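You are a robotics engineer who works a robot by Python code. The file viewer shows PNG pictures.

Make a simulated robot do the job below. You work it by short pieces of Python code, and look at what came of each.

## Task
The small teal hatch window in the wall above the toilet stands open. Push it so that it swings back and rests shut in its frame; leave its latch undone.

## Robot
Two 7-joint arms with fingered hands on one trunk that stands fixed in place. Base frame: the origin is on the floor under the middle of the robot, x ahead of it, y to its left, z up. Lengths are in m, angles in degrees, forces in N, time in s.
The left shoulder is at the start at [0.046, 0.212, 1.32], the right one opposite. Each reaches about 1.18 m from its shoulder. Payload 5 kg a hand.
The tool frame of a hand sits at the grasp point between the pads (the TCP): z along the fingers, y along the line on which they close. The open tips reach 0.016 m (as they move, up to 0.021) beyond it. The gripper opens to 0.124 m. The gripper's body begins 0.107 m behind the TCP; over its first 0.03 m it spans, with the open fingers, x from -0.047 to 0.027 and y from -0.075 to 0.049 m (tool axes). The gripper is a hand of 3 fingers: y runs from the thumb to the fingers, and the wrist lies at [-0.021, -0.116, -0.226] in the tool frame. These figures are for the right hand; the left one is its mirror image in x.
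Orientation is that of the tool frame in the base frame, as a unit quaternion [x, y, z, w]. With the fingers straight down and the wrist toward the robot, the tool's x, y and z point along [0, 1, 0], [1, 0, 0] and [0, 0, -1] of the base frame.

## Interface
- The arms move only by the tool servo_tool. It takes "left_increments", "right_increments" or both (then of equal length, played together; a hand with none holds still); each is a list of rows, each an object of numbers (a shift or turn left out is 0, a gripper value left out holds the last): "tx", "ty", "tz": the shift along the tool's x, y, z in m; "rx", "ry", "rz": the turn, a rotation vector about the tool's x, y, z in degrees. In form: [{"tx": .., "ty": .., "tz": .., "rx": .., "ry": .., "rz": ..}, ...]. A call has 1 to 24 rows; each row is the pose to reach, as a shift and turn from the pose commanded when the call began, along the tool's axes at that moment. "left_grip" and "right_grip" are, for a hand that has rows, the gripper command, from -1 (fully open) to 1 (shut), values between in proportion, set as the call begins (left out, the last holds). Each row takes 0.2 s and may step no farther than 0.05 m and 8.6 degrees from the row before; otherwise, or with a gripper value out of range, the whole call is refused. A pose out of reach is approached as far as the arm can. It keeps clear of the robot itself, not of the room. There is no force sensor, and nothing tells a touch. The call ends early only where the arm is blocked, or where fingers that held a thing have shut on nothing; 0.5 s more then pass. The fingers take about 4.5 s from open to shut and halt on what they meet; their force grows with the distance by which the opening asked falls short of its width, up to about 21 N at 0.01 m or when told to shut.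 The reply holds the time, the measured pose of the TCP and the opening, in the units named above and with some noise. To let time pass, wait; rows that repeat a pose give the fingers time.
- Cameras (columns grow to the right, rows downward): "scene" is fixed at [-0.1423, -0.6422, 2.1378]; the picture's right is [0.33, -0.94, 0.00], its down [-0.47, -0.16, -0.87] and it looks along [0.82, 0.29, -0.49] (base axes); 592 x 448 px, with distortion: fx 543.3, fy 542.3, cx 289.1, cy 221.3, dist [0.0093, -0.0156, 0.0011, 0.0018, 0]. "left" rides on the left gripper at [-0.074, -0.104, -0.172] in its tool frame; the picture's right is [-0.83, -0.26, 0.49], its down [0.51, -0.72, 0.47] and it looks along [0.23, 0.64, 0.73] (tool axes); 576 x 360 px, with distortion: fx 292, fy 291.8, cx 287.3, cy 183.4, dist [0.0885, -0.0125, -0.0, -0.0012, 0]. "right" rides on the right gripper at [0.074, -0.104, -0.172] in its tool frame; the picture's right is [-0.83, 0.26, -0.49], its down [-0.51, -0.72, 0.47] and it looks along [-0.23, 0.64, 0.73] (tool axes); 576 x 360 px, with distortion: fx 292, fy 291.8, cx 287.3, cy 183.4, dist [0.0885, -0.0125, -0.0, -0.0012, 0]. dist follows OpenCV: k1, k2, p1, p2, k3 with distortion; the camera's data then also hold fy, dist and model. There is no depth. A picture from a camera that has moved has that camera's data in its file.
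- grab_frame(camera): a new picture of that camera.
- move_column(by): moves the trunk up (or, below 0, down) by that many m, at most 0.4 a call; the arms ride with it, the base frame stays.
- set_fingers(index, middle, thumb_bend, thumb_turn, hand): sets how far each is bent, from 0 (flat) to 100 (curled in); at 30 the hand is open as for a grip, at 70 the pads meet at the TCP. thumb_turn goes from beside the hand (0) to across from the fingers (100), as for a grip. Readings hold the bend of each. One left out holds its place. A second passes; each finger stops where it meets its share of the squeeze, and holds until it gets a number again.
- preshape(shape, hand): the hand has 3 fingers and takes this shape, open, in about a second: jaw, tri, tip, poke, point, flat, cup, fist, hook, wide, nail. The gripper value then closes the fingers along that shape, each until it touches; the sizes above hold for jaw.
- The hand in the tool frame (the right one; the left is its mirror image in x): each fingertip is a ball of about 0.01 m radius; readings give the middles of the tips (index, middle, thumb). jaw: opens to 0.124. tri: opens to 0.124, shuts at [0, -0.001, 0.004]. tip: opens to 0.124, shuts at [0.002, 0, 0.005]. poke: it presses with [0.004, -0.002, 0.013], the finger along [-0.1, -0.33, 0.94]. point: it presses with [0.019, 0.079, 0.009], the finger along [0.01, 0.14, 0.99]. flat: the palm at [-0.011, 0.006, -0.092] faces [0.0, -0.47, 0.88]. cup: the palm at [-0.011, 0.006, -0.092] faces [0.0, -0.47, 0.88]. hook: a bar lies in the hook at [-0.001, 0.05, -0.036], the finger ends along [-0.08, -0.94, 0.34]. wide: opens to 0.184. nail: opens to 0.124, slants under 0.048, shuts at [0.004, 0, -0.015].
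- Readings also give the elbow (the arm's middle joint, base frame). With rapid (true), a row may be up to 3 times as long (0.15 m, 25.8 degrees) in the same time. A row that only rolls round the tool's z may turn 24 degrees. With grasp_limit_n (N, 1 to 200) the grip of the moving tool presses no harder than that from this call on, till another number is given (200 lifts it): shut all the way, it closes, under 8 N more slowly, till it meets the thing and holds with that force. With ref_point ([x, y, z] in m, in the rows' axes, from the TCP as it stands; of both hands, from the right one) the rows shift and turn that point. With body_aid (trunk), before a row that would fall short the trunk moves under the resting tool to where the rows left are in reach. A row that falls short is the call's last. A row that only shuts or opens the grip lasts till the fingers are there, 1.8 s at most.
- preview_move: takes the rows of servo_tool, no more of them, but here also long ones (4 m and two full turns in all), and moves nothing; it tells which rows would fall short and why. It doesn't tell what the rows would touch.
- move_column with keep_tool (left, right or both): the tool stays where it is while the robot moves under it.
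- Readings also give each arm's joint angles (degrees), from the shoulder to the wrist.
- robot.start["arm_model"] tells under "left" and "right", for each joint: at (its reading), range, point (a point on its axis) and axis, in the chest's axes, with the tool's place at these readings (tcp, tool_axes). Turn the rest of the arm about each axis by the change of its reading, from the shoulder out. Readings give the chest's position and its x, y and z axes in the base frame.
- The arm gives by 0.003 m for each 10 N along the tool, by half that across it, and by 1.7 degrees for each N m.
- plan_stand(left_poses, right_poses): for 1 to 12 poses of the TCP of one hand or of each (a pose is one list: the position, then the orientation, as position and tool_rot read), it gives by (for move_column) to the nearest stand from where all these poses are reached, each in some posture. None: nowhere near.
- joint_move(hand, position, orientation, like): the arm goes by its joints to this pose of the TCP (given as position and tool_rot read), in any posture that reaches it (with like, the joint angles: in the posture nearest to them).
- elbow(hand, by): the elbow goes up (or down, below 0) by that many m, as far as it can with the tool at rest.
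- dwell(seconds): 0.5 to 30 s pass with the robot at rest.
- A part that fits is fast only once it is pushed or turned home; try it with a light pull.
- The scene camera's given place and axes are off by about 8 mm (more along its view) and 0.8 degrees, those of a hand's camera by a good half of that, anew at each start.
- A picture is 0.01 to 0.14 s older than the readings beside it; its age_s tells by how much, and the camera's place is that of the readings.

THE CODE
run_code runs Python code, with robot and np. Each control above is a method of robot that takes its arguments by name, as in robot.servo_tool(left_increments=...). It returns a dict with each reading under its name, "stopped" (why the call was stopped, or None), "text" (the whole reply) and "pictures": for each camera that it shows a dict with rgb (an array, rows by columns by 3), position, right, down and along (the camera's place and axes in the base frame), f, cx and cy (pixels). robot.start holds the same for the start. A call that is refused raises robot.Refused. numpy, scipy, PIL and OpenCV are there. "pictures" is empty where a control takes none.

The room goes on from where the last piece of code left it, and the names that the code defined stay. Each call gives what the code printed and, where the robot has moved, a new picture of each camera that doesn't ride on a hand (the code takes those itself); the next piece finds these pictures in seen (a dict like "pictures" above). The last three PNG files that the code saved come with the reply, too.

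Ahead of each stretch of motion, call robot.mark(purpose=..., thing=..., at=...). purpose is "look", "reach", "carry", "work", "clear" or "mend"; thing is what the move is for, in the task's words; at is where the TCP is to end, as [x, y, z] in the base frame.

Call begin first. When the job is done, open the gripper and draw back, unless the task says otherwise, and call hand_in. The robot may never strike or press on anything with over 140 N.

Request:
begin()

```text
The code runs in /workdir/runs/start0.
t: 0.0
left_position: [0.509, -0.029, 1.8503]
left_tool_rot: [0.709, 0.705, -0.001, 0.002]
left_opening: 0.1237
left_shape: jaw
left_bend: [30.0, 30.0, 30.0, 97.0]
left_fingertips: [[-0.0091, 0.0712, 0.0043], [0.0153, 0.071, 0.0046], [-0.0004, -0.072, 0.0014]]
left_joint angles: [169.6, 9.6, -79.5, 51.5, 100.8, -115.2, 46.6]
left_elbow: [0.2751, 0.2598, 1.7407]
right_position: [0.3315, -0.5017, 1.8617]
right_tool_rot: [0.707, 0.707, 0.0, 0.0]
right_opening: 0.1237
right_shape: jaw
right_bend: [30.0, 30.0, 30.0, 97.0]
right_fingertips: [[0.0092, 0.0709, 0.0037], [-0.0152, 0.072, 0.0047], [0.0002, -0.072, 0.0026]]
right_joint angles: [28.0, 138.9, 40.1, 55.8, 126.0, -113.1, 2.1]
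right_elbow: [0.0121, -0.5082, 1.6955]
trunk travel left (down, up): [-0.506, 0.058]
chest position: [0.0268, -0.0006, 1.3263]
chest axes: [[0.9475, 0.0, -0.3199], [0.0, 1.0, 0.0], [0.3199, 0.0, 0.9475]]
at 0 s; pictures: scene
```

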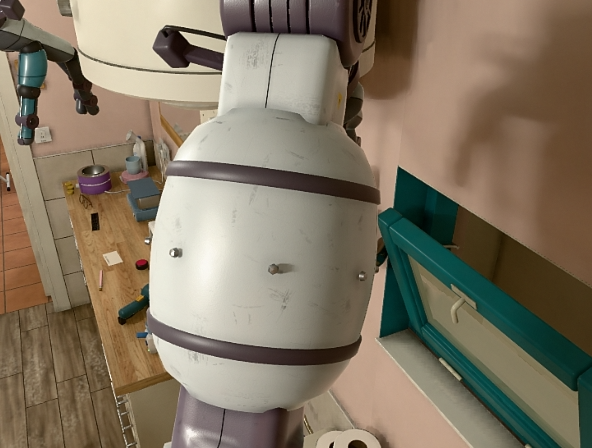

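```python
from PIL import Image
import cv2
print(robot.start.keys())
print(robot.start['arm_model'])
pics={}
for c in ['left','right','scene']:
    r=robot.grab_frame(camera=c)
    p=r['pictures'][c]; pics[c]=p
    print(c,{k:v for k,v in p.items() if k!='rgb'})
    Image.fromarray(p['rgb']).resize((p['rgb'].shape[1]*2,p['rgb'].shape[0]*2),Image.LANCZOS).save(f'{c}0.png')
```

```text
dict_keys(['stopped', 'text', 't', 'left_position', 'left_tool_rot', 'left_opening', 'left_shape', 'left_bend', 'left_fingertips', 'left_joint angles', 'left_elbow', 'right_position', 'right_tool_rot', 'right_opening', 'right_shape', 'right_bend', 'right_fingertips', 'right_joint angles', 'right_elbow', 'trunk travel left (down, up)', 'chest position', 'chest axes', 'pictures', 'arm_model'])
{'left': {'at': [169.6, 9.59, -79.55, 51.52, 100.8, -115.17, 46.58], 'range': [[-66.0, 170.0], [-23.0, 147.0], [-147.0, 147.0], [2.0, 144.0], [-164.0, 164.0], [-115.0, 115.0], [-172.0, 172.0]], 'point': [[0.02, 0.1279, 0.0], [0.02, 0.2117, 0.0], [0.0455, 0.2356, 0.1392], [0.0998, 0.2566, 0.4709], [0.1073, 0.1904, 0.6006], [0.1056, -0.0064, 0.8274], [0.1511, -0.0067, 0.7965]], 'axis': [[0.0, -1.0, 0.0], [-0.9836, 0.0, 0.1805], [-0.178, -0.1667, -0.9698], [0.9727, -0.1789, -0.1478], [0.0057, 0.6553, -0.7553], [-0.4101, -0.6873, -0.5995], [-0.8279, 0.0048, 0.5609]], 'slides': [False, False, False, False, False, False, False], 'tcp': [0.288, -0.0289, 0.6515], 'tool_axes': [[0.004, 1.0, -0.0026], [0.9462, -0.0029, 0.3236], [0.3236, -0.0038, -0.9462]]}, 'right': {'at': [28.0, 138.92, 40.14, 55.84, 126.01, -113.07, 2.07], 'range': [[-66.0, 170.0], [-23.0, 147.0], [-147.0, 147.0], [2.0, 144.0], [-164.0, 164.0], [-115.0, 115.0], [-172.0, 172.0]], 'point': [[0.02, -0.128, 0.0], [0.02, -0.2117, 0.0], [-0.0308, -0.306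, 0.0955], [-0.1322, -0.5086, 0.3447], [-0.1248, -0.5333, 0.4882], [-0.0662, -0.5233, 0.7826], [-0.0207, -0.5233, 0.7515]], 'axis': [[0.0, -1.0, 0.0], [-0.8829, 0.0, -0.4695], [-0.3539, -0.6571, 0.6656], [-0.8051, 0.5762, 0.1408], [0.1952, 0.0333, 0.9802], [0.0203, -0.9993, 0.0299], [0.8257, -0.0001, -0.5642]], 'slides': [False, False, False, False, False, False, False], 'tcp': [0.1157, -0.502, 0.606], 'tool_axes': [[0.0002, 1.0, 0.0], [0.9475, -0.0001, 0.3199], [0.3199, -0.0001, -0.9475]]}}
left {'position': array([ 0.4034, -0.101 ,  2.0232]), 'right': array([-0.2623, -0.8305, -0.4914]), 'down': array([-0.7177,  0.5083, -0.4759]), 'along': array([ 0.645 ,  0.2279, -0.7294]), 'f': 292.0, 'cx': 287.3, 'cy': 183.4, 'fy': 291.8, 'dist': array([ 0.0885, -0.0125, -0.    , -0.0012,  0.    ]), 'model': 'radial', 'age_s': 0.035}
right {'position': array([ 0.2274, -0.429 ,  2.0349]), 'right': array([ 0.2625, -0.8296,  0.4929]), 'down': array([-0.7222, -0.5076, -0.4699]), 'along': array([ 0.64  , -0.2326, -0.7323]), 'f': 292.0, 'cx': 287.3, 'cy': 183.4, 'fy': 291.8, 'dist': array([ 0.0885, -0.0125, -0.    , -0.0012,  0.    ]), 'model': 'radial', 'age_s': 0.037}
scene {'position': array([-0.1423, -0.6422,  2.1378]), 'right': array([ 0.33 , -0.944,  0.   ]), 'down': array([-0.4671, -0.1633, -0.869 ]), 'along': array([ 0.8203,  0.2867, -0.4948]), 'f': 543.3, 'cx': 289.1, 'cy': 221.3, 'fy': 542.3, 'dist': array([ 0.0093, -0.0156,  0.0011,  0.0018,  0.    ]), 'model': 'radial', 'age_s': 0.045}
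at 0 s; pictures: left0.png, right0.png, scene0.png
```

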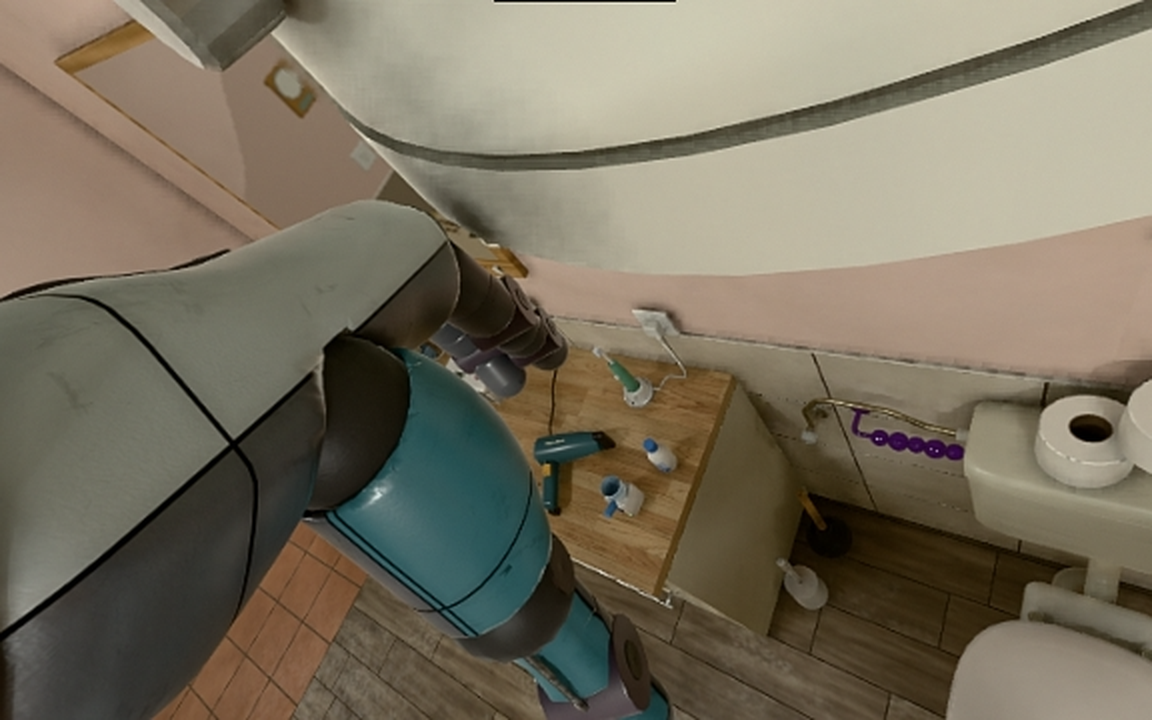

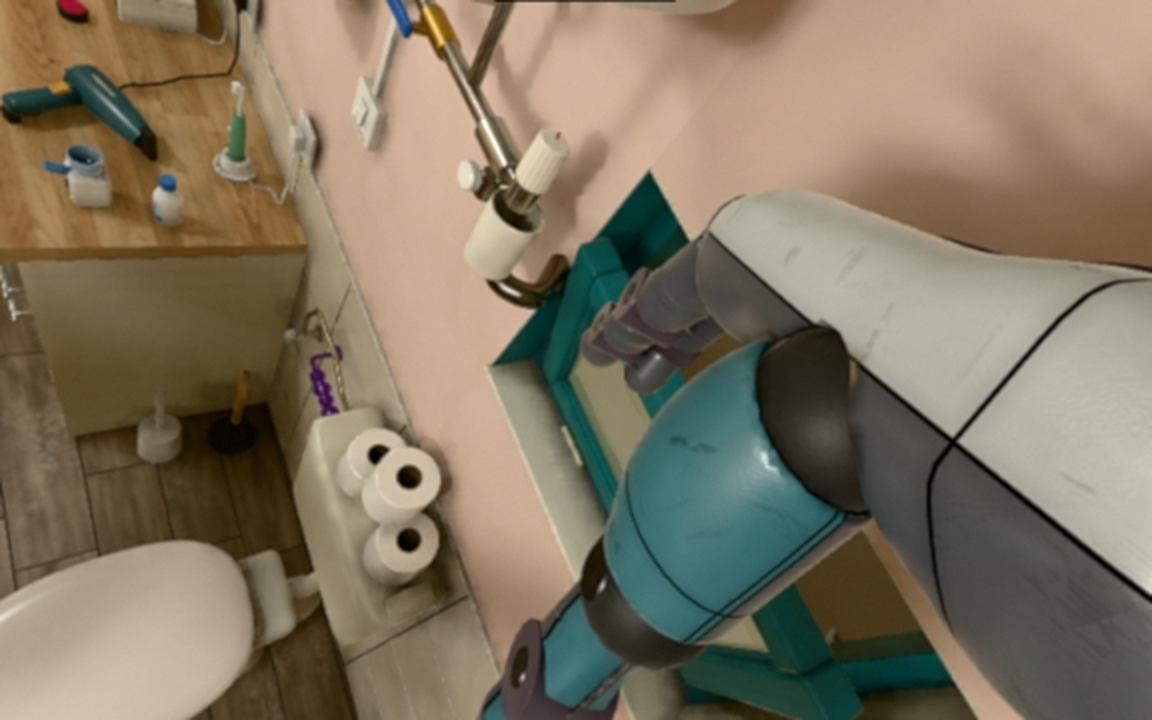

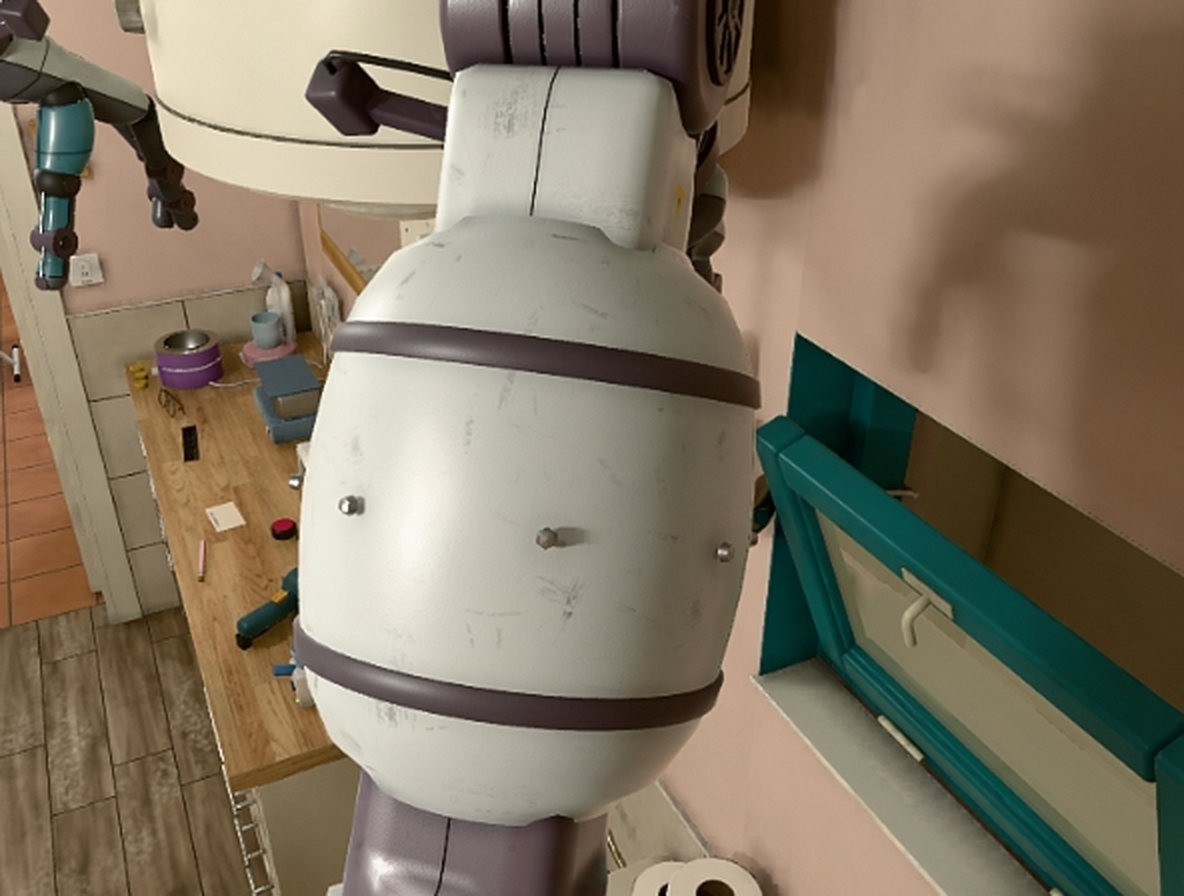

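```python
from PIL import ImageDraw
def crop(p,box,s,name,grid=20,gain=1.0):
    a=np.clip(p['rgb'].astype(float)*gain,0,255).astype(np.uint8)
    im=Image.fromarray(a).crop(box).resize(((box[2]-box[0])*s,(box[3]-box[1])*s),Image.BICUBIC)
    d=ImageDraw.Draw(im)
    for x in range((box[0]//grid+1)*grid,box[2],grid):
        X=(x-box[0]+.5)*s; d.line([(X,0),(X,8)],fill='yellow'); d.text((X+2,8),str(x),fill='yellow')
    for y in range((box[1]//grid+1)*grid,box[3],grid):
        Y=(y-box[1]+.5)*s; d.line([(0,Y),(8,Y)],fill='yellow'); d.text((10,Y-5),str(y),fill='yellow')
    im.save(name)
def avg(c,n=6):
    ps=[robot.grab_frame(camera=c)['pictures'][c] for i in range(n)]
    p=dict(ps[0]); p['rgb']=np.mean([q['rgb'] for q in ps],0).astype(np.uint8)
    for k in ['position','right','down','along']: p[k]=np.mean([q[k] for q in ps],0)
    return p
S0=avg('scene'); R0=avg('right'); L0=avg('left')
crop(S0,(360,150,592,448),4,'a.png',gain=1.3)
crop(R0,(220,60,380,260),6,'b.png',gain=1.3)
crop(R0,(300,240,520,360),6,'c.png',gain=1.5)
```

```text
at 0 s; pictures: a.png, b.png, c.png
```

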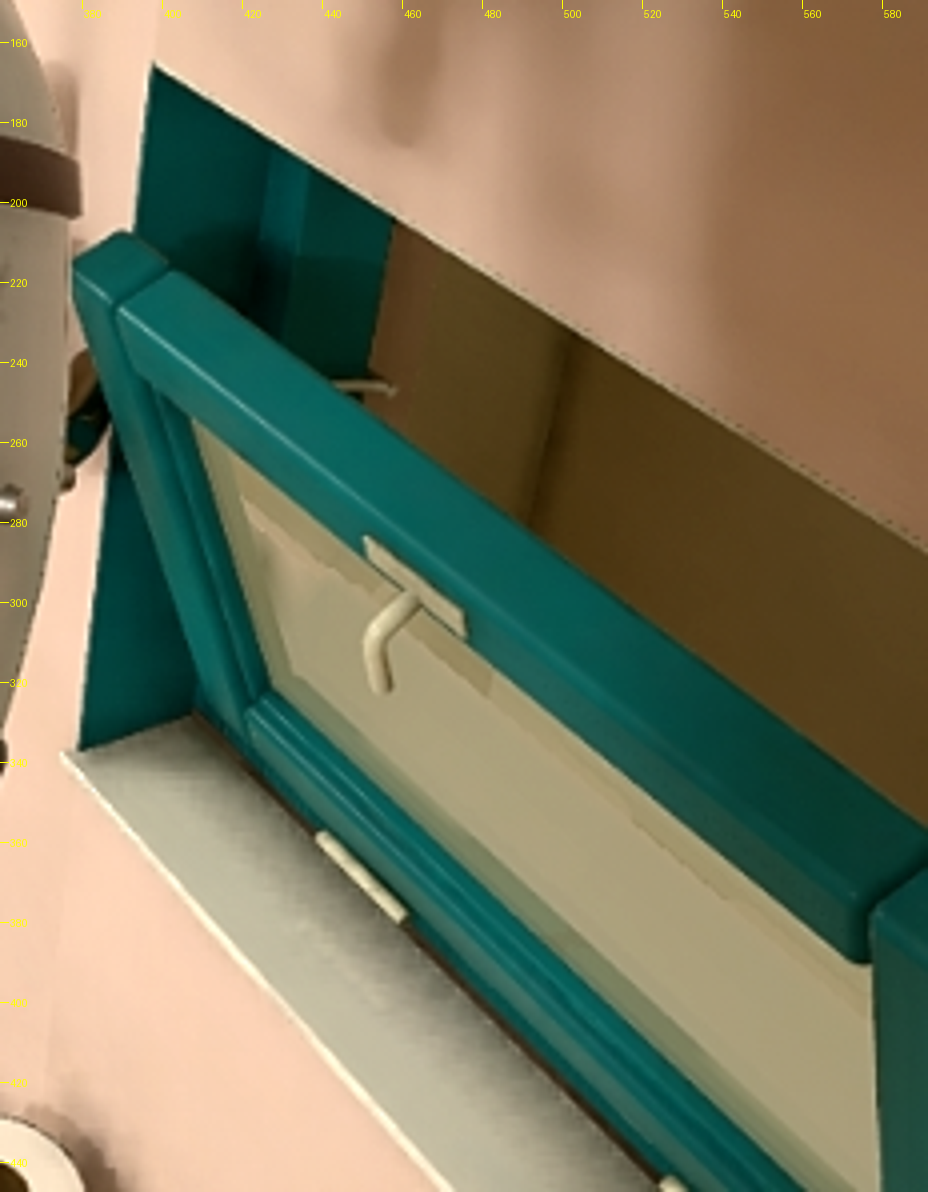

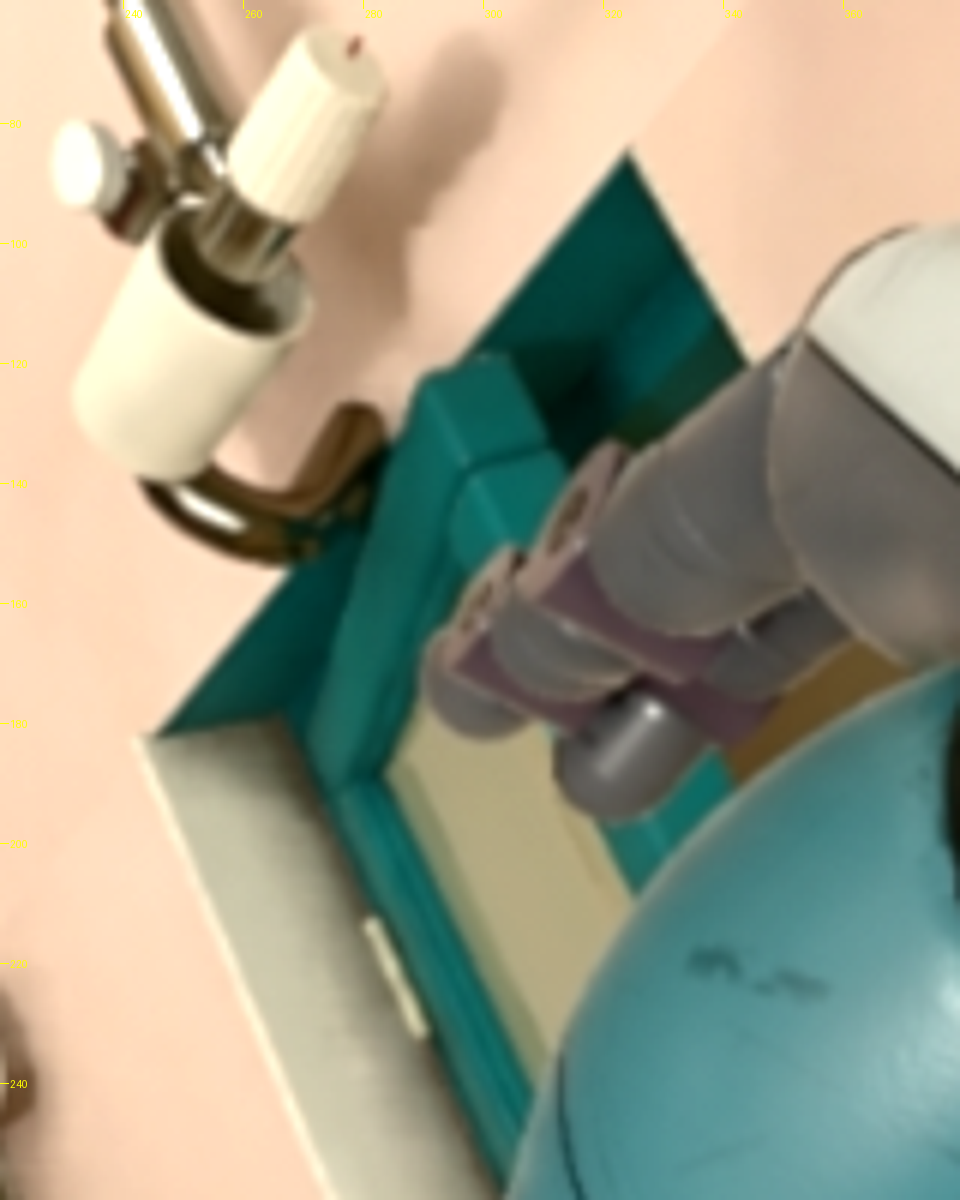

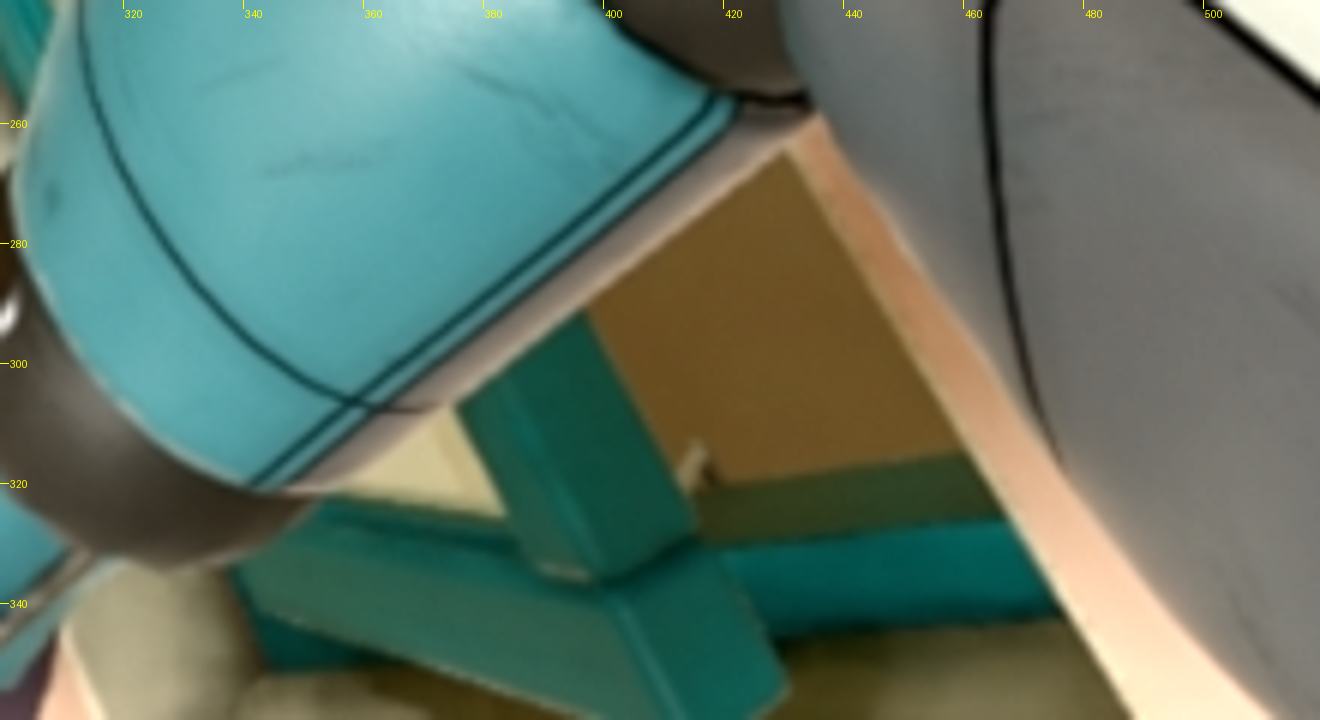

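```python
np.set_printoptions(precision=4,suppress=True)
def Kof(p): return np.array([[p['f'],0,p['cx']],[0,p['fy'],p['cy']],[0,0,1.]])
def ray(p,uv):
    n=cv2.undistortPoints(np.array([[uv]],float),Kof(p),np.array(p['dist'],float))[0,0]
    d=p['right']*n[0]+p['down']*n[1]+p['along']
    return np.array(p['position']),d/np.linalg.norm(d)
def proj(p,X):
    X=np.atleast_2d(X)-p['position']
    C=np.stack([X@p['right'],X@p['down'],X@p['along']],1)
    return cv2.projectPoints(C,np.zeros(3),np.zeros(3),Kof(p),np.array(p['dist'],float))[0][:,0]
def tri(obs):
    A=np.zeros((3,3));b=np.zeros(3);rs=[]
    for p,uv in obs:
        o,d=ray(p,uv);M=np.eye(3)-np.outer(d,d);A+=M;b+=M@o;rs.append((o,M))
    X=np.linalg.solve(A,b)
    return X,[round(float(np.linalg.norm(M@(X-o))),4) for o,M in rs]
def un(box,s,xy): return (box[0]+xy[0]/s-.5,box[1]+xy[1]/s-.5)
A=lambda x,y:un((360,150),4,(x,y)); B=lambda x,y:un((220,60),6,(x,y)); C=lambda x,y:un((300,240),6,(x,y))
pairs={'revTL':(A(152,62),B(629,148)),'revBL':(A(79,750),B(158,738)),'sillL':(A(60,753),B(133,738)),
'sillback':(A(194,710),B(285,714)),
'h1a':(A(320,834),B(371,920)),'h1b':(A(406,918),B(421,1036)),
'sashTLfront':(A(76,262),B(424,380)),'sashTLback':(A(126,229),B(500,350)),
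'jointLfront':(A(116,306),B(466,468)),'jointLback':(A(172,267),B(552,447)),
'jointRfront':(A(868,908),C(603,590)),'jointBL':(A(248,708),B(340,788)),'glassBL':(A(274,688),B(388,772)),
'jointRlow':(A(868,965),C(535,575)),
}
P={}
for k,(a,b) in pairs.items():
    P[k],e=tri([(S0,a),(R0,b)]);print(k,P[k],e)
```

```text
revTL [ 0.7652 -0.5279  1.7396] [0.0052, 0.0052]
revBL [ 0.7452 -0.529   1.3553] [0.0048, 0.0048]
sillL [ 0.7386 -0.5192  1.3552] [0.0059, 0.0059]
sillback [ 0.802  -0.5819  1.3518] [0.004, 0.004]
h1a [ 0.6996 -0.655   1.377 ] [0.0045, 0.0045]
h1b [ 0.6586 -0.6983  1.3749] [0.0048, 0.0048]
sashTLfront [ 0.6924 -0.5117  1.6718] [0.0065, 0.0065]
sashTLback [ 0.7186 -0.5293  1.6787] [0.0054, 0.0054]
jointLfront [ 0.6675 -0.5353  1.6693] [0.0046, 0.0046]
jointLback [ 0.6821 -0.5555  1.6844] [0.0043, 0.0043]
jointRfront [ 0.3992 -0.8031  1.6693] [0.0015, 0.0015]
jointBL [ 0.7321 -0.6093  1.4146] [0.0078, 0.0078]
glassBL [ 0.7439 -0.6224  1.4244] [0.0041, 0.0041]
jointRlow [ 0.4083 -0.8106  1.639 ] [0.0022, 0.0022]
at 0 s; pictures: none, as the robot has not moved
```

```python
from scipy.spatial.transform import Rotation as Rot, Slerp
nW=np.array([1,-1,0])/2**.5; uW=np.array([-1,-1,0])/2**.5; zW=np.array([0,0,1.])
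W=lambda u,n,z:u*uW+n*nW+z*zW
toW=lambda X:np.array([X@uW,X@nW,X[2]])
for k in P: print(k,toW(P[k]))
# camera checks with known fingertips
st=robot.start
for h,cam in (('left',S0),('right',R0)):
    Rm=Rot.from_quat(st[h+'_tool_rot']);T=np.array(st[h+'_position'])
    print(h,proj(cam,T+Rm.apply(st[h+'_fingertips']))*2)
def rows_from(p0,R0_,poses):
    out=[]
    for p,Rr in poses:
        t=R0_.inv().apply(p-p0); r=(R0_.inv()*Rr).as_rotvec(degrees=True)
        out.append(dict(tx=float(t[0]),ty=float(t[1]),tz=float(t[2]),rx=float(r[0]),ry=float(r[1]),rz=float(r[2])))
    return out
p0=np.array(st['right_position']);Q0=Rot.from_quat(st['right_tool_rot'])
Qp=Rot.from_matrix(np.stack([np.cross(zW,nW),zW,nW],1))
tipT=np.array([0.019,0.079,0.009])
pre=W(0.2,0.75,1.65)-Qp.apply(tipT); fin=W(0.2,0.96,1.67)-Qp.apply(tipT)
print(pre,fin,Qp.as_quat(),(Q0.inv()*Qp).magnitude()*57.3)
sl=Slerp([0,1],Rot.concatenate([Q0,Qp]))
poses=[(p0+(pre-p0)*s,sl(s)) for s in np.linspace(0,1,17)[1:]]+[(fin,Qp)]
r=robot.preview_move(right_increments=rows_from(p0,Q0,poses));print(r)
print(robot.plan_stand(right_poses=[list(pre)+list(Qp.as_quat()),list(fin)+list(Qp.as_quat())]))
print(toW(p0),toW(pre))
```

```text
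revTL [-0.1678  0.9144  1.7396]
revBL [-0.1529  0.901   1.3553]
sillL [-0.1551  0.8894  1.3552]
sillback [-0.1556  0.9786  1.3518]
h1a [-0.0315  0.9579  1.377 ]
h1b [0.0281 0.9594 1.3749]
sashTLfront [-0.1278  0.8515  1.6718]
sashTLback [-0.1339  0.8824  1.6787]
jointLfront [-0.0935  0.8505  1.6693]
jointLback [-0.0895  0.8752  1.6844]
jointRfront [0.2856 0.8502 1.6693]
jointBL [-0.0869  0.9485  1.4146]
glassBL [-0.0859  0.9661  1.4244]
jointRlow [0.2845 0.8619 1.639 ]
left [[182.9977 225.3243]
 [158.8271 222.7839]
 [ 48.5343 279.6775]]
right [[600.6304 341.6866]
 [644.4056 369.0926]
 [508.9333 714.771 ]]
[ 0.3691 -0.6788  1.571 ] [ 0.5176 -0.8273  1.591 ] [0.6533 0.2706 0.2706 0.6533] 98.4283079503664
{'stopped': None, 'text': 'every row is in reach\nright fingertips at the last pose, as now bent (base frame): [[0.526, -0.824, 1.663], [0.509, -0.842, 1.664], [0.518, -0.829, 1.52]]', 'every row is in reach': '', 'right fingertips at the last pose, as now bent (base frame)': [[0.526, -0.824, 1.663], [0.509, -0.842, 1.664], [0.518, -0.829, 1.52]], 'pictures': {}}
{'stopped': None, 'text': 'by: 0.0', 'by': 0.0, 'pictures': {}}
[0.1203 0.5892 1.8617] [0.219 0.741 1.571]
at 0 s; pictures: scene
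```

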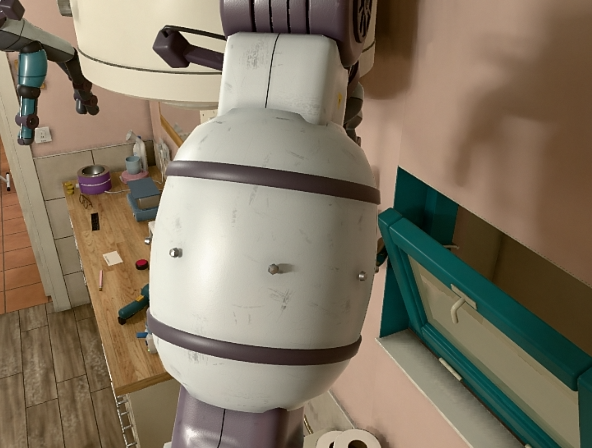

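```python
am=st['arm_model']['right']
def fk(q,cp=st['chest position'],ca=st['chest axes']):
    Rr=np.eye(3);t=np.zeros(3);pts=[];axs=[]
    for i in range(7):
        p=np.array(am['point'][i]);a=np.array(am['axis'][i]);a=a/np.linalg.norm(a)
        pts.append(Rr@p+t);axs.append(Rr@a)
        Ri=Rot.from_rotvec(a*np.radians(q[i]-am['at'][i])).as_matrix()
        t=Rr@(p-Ri@p)+t;Rr=Rr@Ri
    Cm=np.array(ca).T;c=np.array(cp)
    return Cm@(Rr@am['tcp']+t)+c, Rot.from_matrix(Cm@Rr@np.array(am['tool_axes']).T), np.array(pts)@Cm.T+c, np.array(axs)@Cm.T
q=np.array(am['at'])
print(fk(q)[0],fk(q)[2][3])
def sim(q,poses):
    q=np.array(q,float)
    for p,Q in poses:
        for it in range(30):
            T,Rr,pts,axs=fk(q)
            e=np.r_[p-T,(Q*Rr.inv()).as_rotvec()]
            J=np.vstack([np.cross(axs,T-pts).T,axs.T])
            q+=np.degrees(J.T@np.linalg.solve(J@J.T+1e-4*np.eye(6),e))*.5
        print(q.round(0),'elbow',pts[3].round(2),toW(pts[3]).round(2),'wrist',pts[5].round(2))
sim(q,poses)
# toilet rolls, valve
print('roll',tri([(S0,(716/2,890/2)),(R0,(408/2,476/2))]))
print('roll2',tri([(L0,(1090/2,426/2)),(R0,(380/2,455/2))]))
```

```text
[ 0.3303 -0.5026  1.8635] [ 0.0118 -0.5092  1.6952]
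[  33.  135.   39.   65.  122. -107.    6.] elbow [-0.01 -0.54  1.67] [0.39 0.37 1.67] wrist [ 0.2  -0.52  2.06]
[  37.  131.   38.   73.  117. -102.    9.] elbow [-0.03 -0.56  1.64] [0.42 0.37 1.64] wrist [ 0.18 -0.52  2.03]
[ 42. 127.  37.  81. 112. -98.  12.] elbow [-0.05 -0.58  1.61] [0.45 0.38 1.61] wrist [ 0.17 -0.52  1.99]
[ 46. 122.  35.  88. 106. -94.  15.] elbow [-0.06 -0.61  1.58] [0.47 0.39 1.58] wrist [ 0.15 -0.51  1.96]
[ 51. 118.  33.  95.  99. -92.  18.] elbow [-0.06 -0.63  1.54] [0.48 0.4  1.54] wrist [ 0.14 -0.51  1.92]
[ 56. 113.  31. 101.  91. -90.  21.] elbow [-0.05 -0.65  1.5 ] [0.49 0.42 1.5 ] wrist [ 0.13 -0.51  1.88]
[ 60. 107.  30. 108.  83. -90.  23.] elbow [-0.04 -0.66  1.46] [0.5  0.44 1.46] wrist [ 0.13 -0.51  1.84]
[ 66. 100.  28. 114.  74. -92.  24.] elbow [-0.   -0.68  1.41] [0.48 0.48 1.41] wrist [ 0.12 -0.51  1.8 ]
[ 70.  91.  28. 119.  64. -96.  22.] elbow [ 0.05 -0.69  1.36] [0.45 0.52 1.36] wrist [ 0.12 -0.51  1.75]
[ 71.  80.  32. 124.  53. -99.  17.] elbow [ 0.11 -0.69  1.31] [0.4  0.57 1.31] wrist [ 0.13 -0.51  1.71]
[ 69.  71.  37. 129.  44. -99.  12.] elbow [ 0.17 -0.67  1.26] [0.36 0.59 1.26] wrist [ 0.13 -0.51  1.67]
[ 65.  64.  42. 133.  37. -96.   6.] elbow [ 0.2  -0.65  1.21] [0.32 0.6  1.21] wrist [ 0.14 -0.51  1.62]
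[ 62.  56.  47. 136.  31. -91.   2.] elbow [ 0.23 -0.62  1.16] [0.28 0.6  1.16] wrist [ 0.15 -0.51  1.58]
[ 58.  49.  50. 139.  27. -83.  -2.] elbow [ 0.25 -0.59  1.11] [0.24 0.6  1.11] wrist [ 0.16 -0.52  1.54]
[ 55.  42.  53. 140.  24. -74.  -6.] elbow [ 0.27 -0.55  1.06] [0.2  0.58 1.06] wrist [ 0.18 -0.53  1.5 ]
[ 53.  35.  55. 141.  22. -63.  -9.] elbow [ 0.27 -0.51  1.02] [0.17 0.55 1.02] wrist [ 0.19 -0.53  1.46]
[ 59.  39.  45. 112.  20. -40. -14.] elbow [ 0.3  -0.53  1.06] [0.17 0.58 1.06] wrist [ 0.34 -0.68  1.48]
roll (array([ 0.6327, -0.5203,  1.1455]), [0.0065, 0.0065])
roll2 (array([ 0.7151, -0.4681,  0.9816]), [0.001, 0.001])
at 0 s; pictures: none, as the robot has not moved
```

```python
Qp=Rot.from_matrix(np.stack([np.cross(zW,nW),zW,nW],1))*Rot.from_rotvec([12,0,0],degrees=True)
print(Qp.as_matrix())
pre=W(0.19,0.77,1.645)-Qp.apply(tipT)
sl=Slerp([0,1],Rot.concatenate([Q0,Qp]))
ss=np.linspace(0,1,19)[1:]; ss=0.3*ss+0.7*(3*ss**2-2*ss**3); ss=np.clip(ss,0,1)
poses=[(p0+(pre-p0)*s,sl(s)) for s in ss]
rows=rows_from(p0,Q0,poses)
pv=robot.preview_move(right_increments=rows);print(pv['text'])
assert 'every row is in reach' in pv['text'] and Qp.as_matrix()[2,2]<0
robot.mark(purpose='reach',thing='teal hatch window',at=[float(v) for v in pre])
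r=robot.preshape(shape='point',hand='right');print(r['text'])
R0b=avg('right')
r=robot.servo_tool(right_increments=rows);print(r['text'])
S1=avg('scene');R1=avg('right')
crop(R0b,(0,0,576,360),2,'a.png',grid=40);crop(S1,(0,0,592,448),2,'b.png',grid=40);crop(R1,(0,0,576,360),2,'c.png',grid=40)
```

```text
[[ 0.7071  0.147   0.6917]
 [ 0.7071 -0.147  -0.6917]
 [-0.      0.9781 -0.2079]]
every row is in reach
right fingertips at the last pose, as now bent (base frame): [[0.398, -0.682, 1.64], [0.381, -0.7, 1.64], [0.369, -0.665, 1.5]]
t: 1.6
left_position: [0.5089, -0.029, 1.8503]
left_tool_rot: [0.709, 0.705, -0.001, 0.002]
left_opening: 0.1237
left_shape: jaw
left_bend: [30.0, 30.0, 30.0, 97.0]
left_fingertips: [[-0.0091, 0.0712, 0.0043], [0.0153, 0.071, 0.0046], [-0.0004, -0.072, 0.0014]]
left_joint angles: [169.6, 9.6, -79.5, 51.5, 100.8, -115.2, 46.6]
left_elbow: [0.2751, 0.2598, 1.7407]
right_position: [0.3315, -0.5017, 1.8618]
right_tool_rot: [0.707, 0.707, 0.0, 0.0]
right_opening: 0.0
right_shape: point
right_bend: [25.0, 97.0, 11.0, 42.0]
right_fingertips: [[0.0193, 0.0824, -0.0025], [-0.014, -0.0097, -0.0633], [0.0289, 0.0465, -0.0261]]
right_joint angles: [28.0, 138.9, 40.1, 55.8, 126.0, -113.1, 2.1]
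right_elbow: [0.0121, -0.5082, 1.6955]
trunk travel left (down, up): [-0.506, 0.058]
chest position: [0.0267, -0.0006, 1.3263]
chest axes: [[0.9475, 0.0, -0.3198], [0.0, 1.0, 0.0], [0.3198, 0.0, 0.9475]]
t: 5.8
left_position: [0.5092, -0.029, 1.8504]
left_tool_rot: [0.709, 0.705, -0.001, 0.002]
left_opening: 0.1237
left_shape: jaw
left_bend: [30.0, 30.0, 30.0, 97.0]
left_fingertips: [[-0.0091, 0.0712, 0.0043], [0.0153, 0.071, 0.0046], [-0.0004, -0.072, 0.0014]]
left_joint angles: [169.3, 9.7, -79.4, 51.7, 100.7, -115.2, 46.7]
left_elbow: [0.2727, 0.2586, 1.7418]
right_position: [0.3785, -0.6744, 1.5697]
right_tool_rot: [0.717, 0.3, 0.242, 0.581]
right_opening: 0.0
right_shape: point
right_bend: [28.0, 100.0, 100.0, 87.0]
right_fingertips: [[0.0187, 0.0785, 0.0003], [-0.0139, -0.0083, -0.0686], [0.0225, 0.038, -0.0317]]
right_joint angles: [50.0, 46.0, 51.2, 139.9, 18.6, -78.3, 3.2]
right_elbow: [0.2261, -0.5763, 1.0674]
right joints allow a turn about the tool's z of: [270.0, -140.0]
trunk travel left (down, up): [-0.506, 0.058]
chest position: [0.0273, -0.0004, 1.3266]
chest axes: [[0.9482, 0.0001, -0.3176], [0.0, 1.0, 0.0001], [0.3176, 0.0, 0.9482]]
at 6 s; pictures: scene, a.png, b.png, c.png
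```

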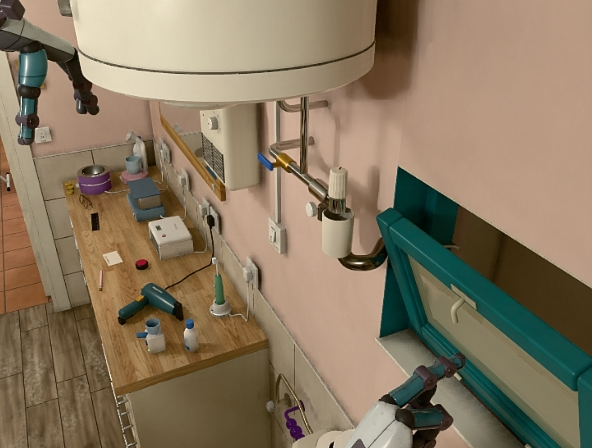

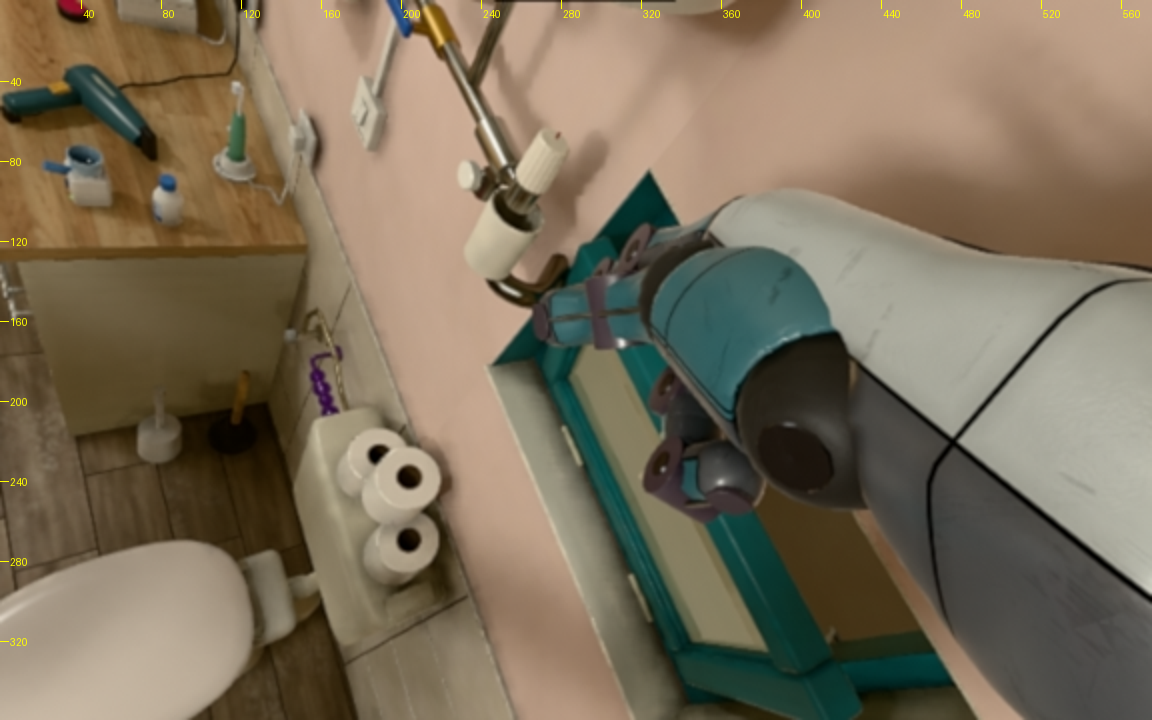

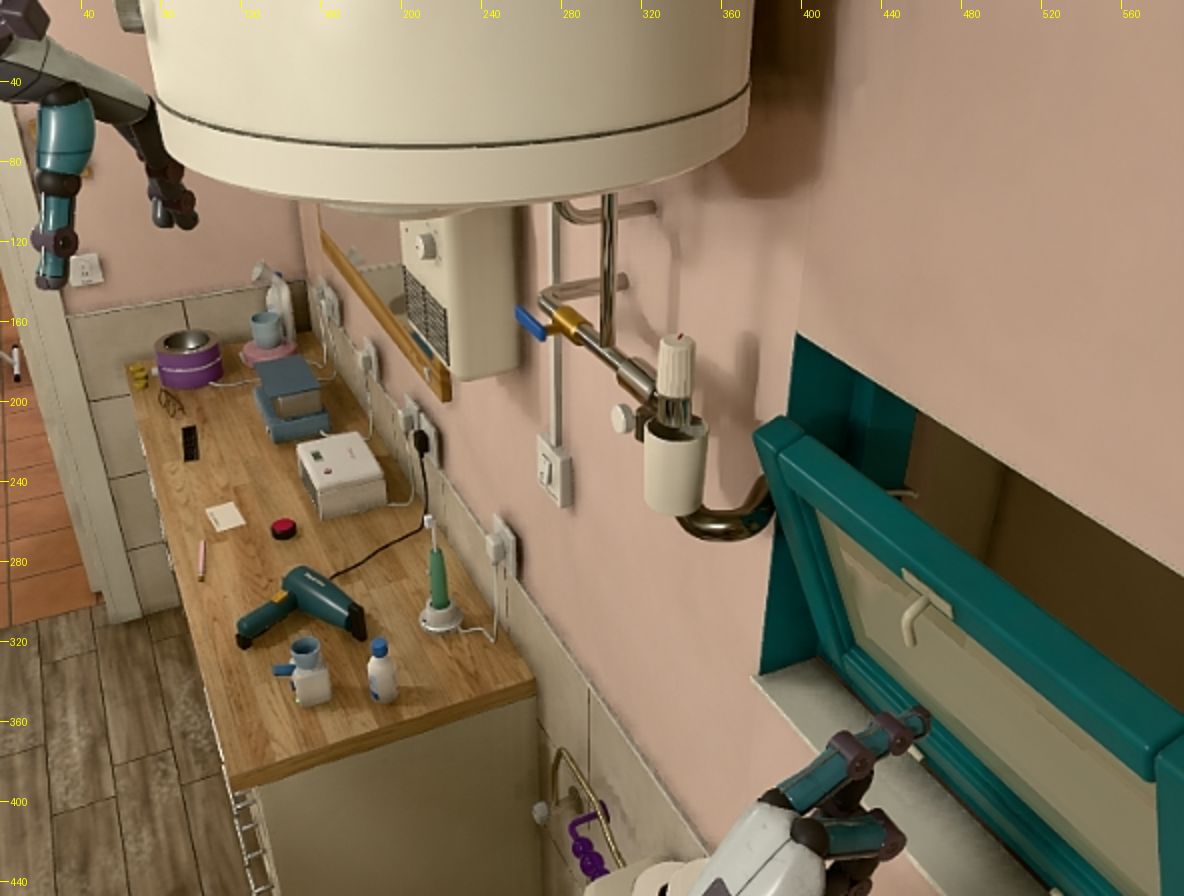

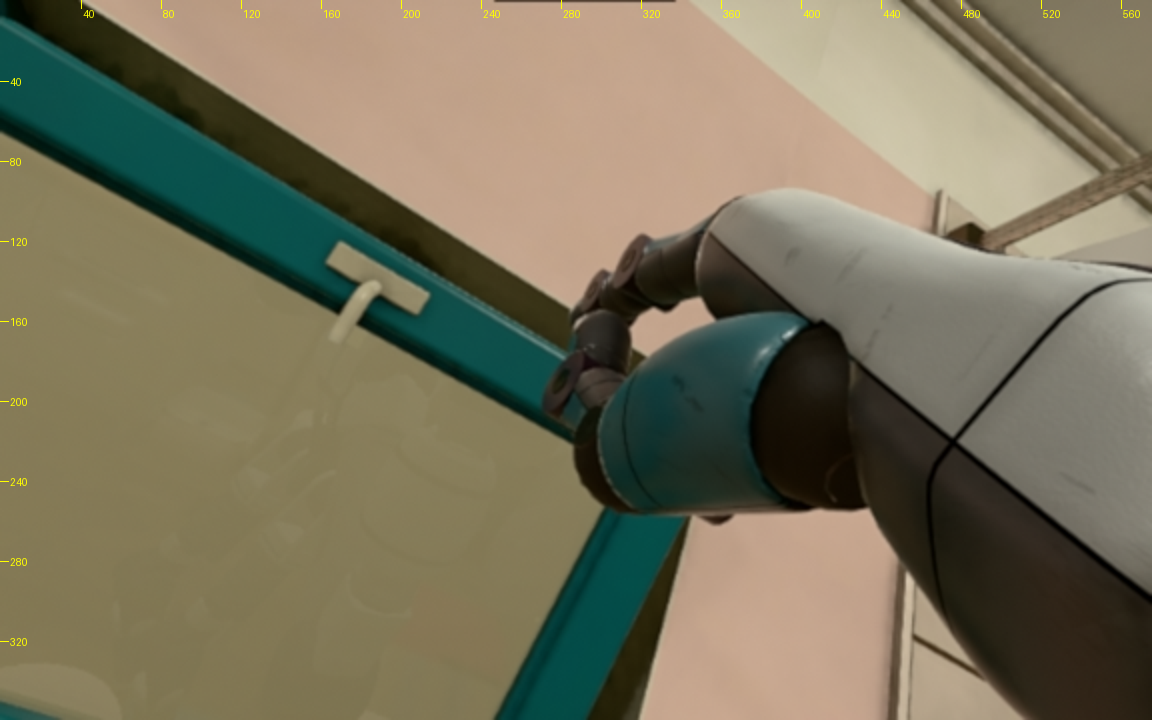

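```python
r1=r
T1=np.array(r['right_position']);Q1=Rot.from_quat(r['right_tool_rot'])
tips1=T1+Q1.apply(r['right_fingertips']);print([toW(t) for t in tips1],proj(S1,tips1),proj(R1,tips1))
crop(S1,(420,270,520,390),9,'a.png',grid=10,gain=1.6);crop(R1,(140,90,330,230),6,'b.png',grid=10,gain=1.6);crop(R0b,(270,200,450,360),6,'c.png',grid=10,gain=1.6)
```

```text
[array([0.1903, 0.761 , 1.6464]), array([0.2235, 0.6758, 1.5759]), array([0.1868, 0.7213, 1.6134])] [[456.1055 362.5328]
 [410.5064 445.5165]
 [425.4648 389.9039]] [[296.1606 156.2612]
 [373.7163 226.5489]
 [301.3516 167.1185]]
at 6 s; pictures: a.png, b.png, c.png
```

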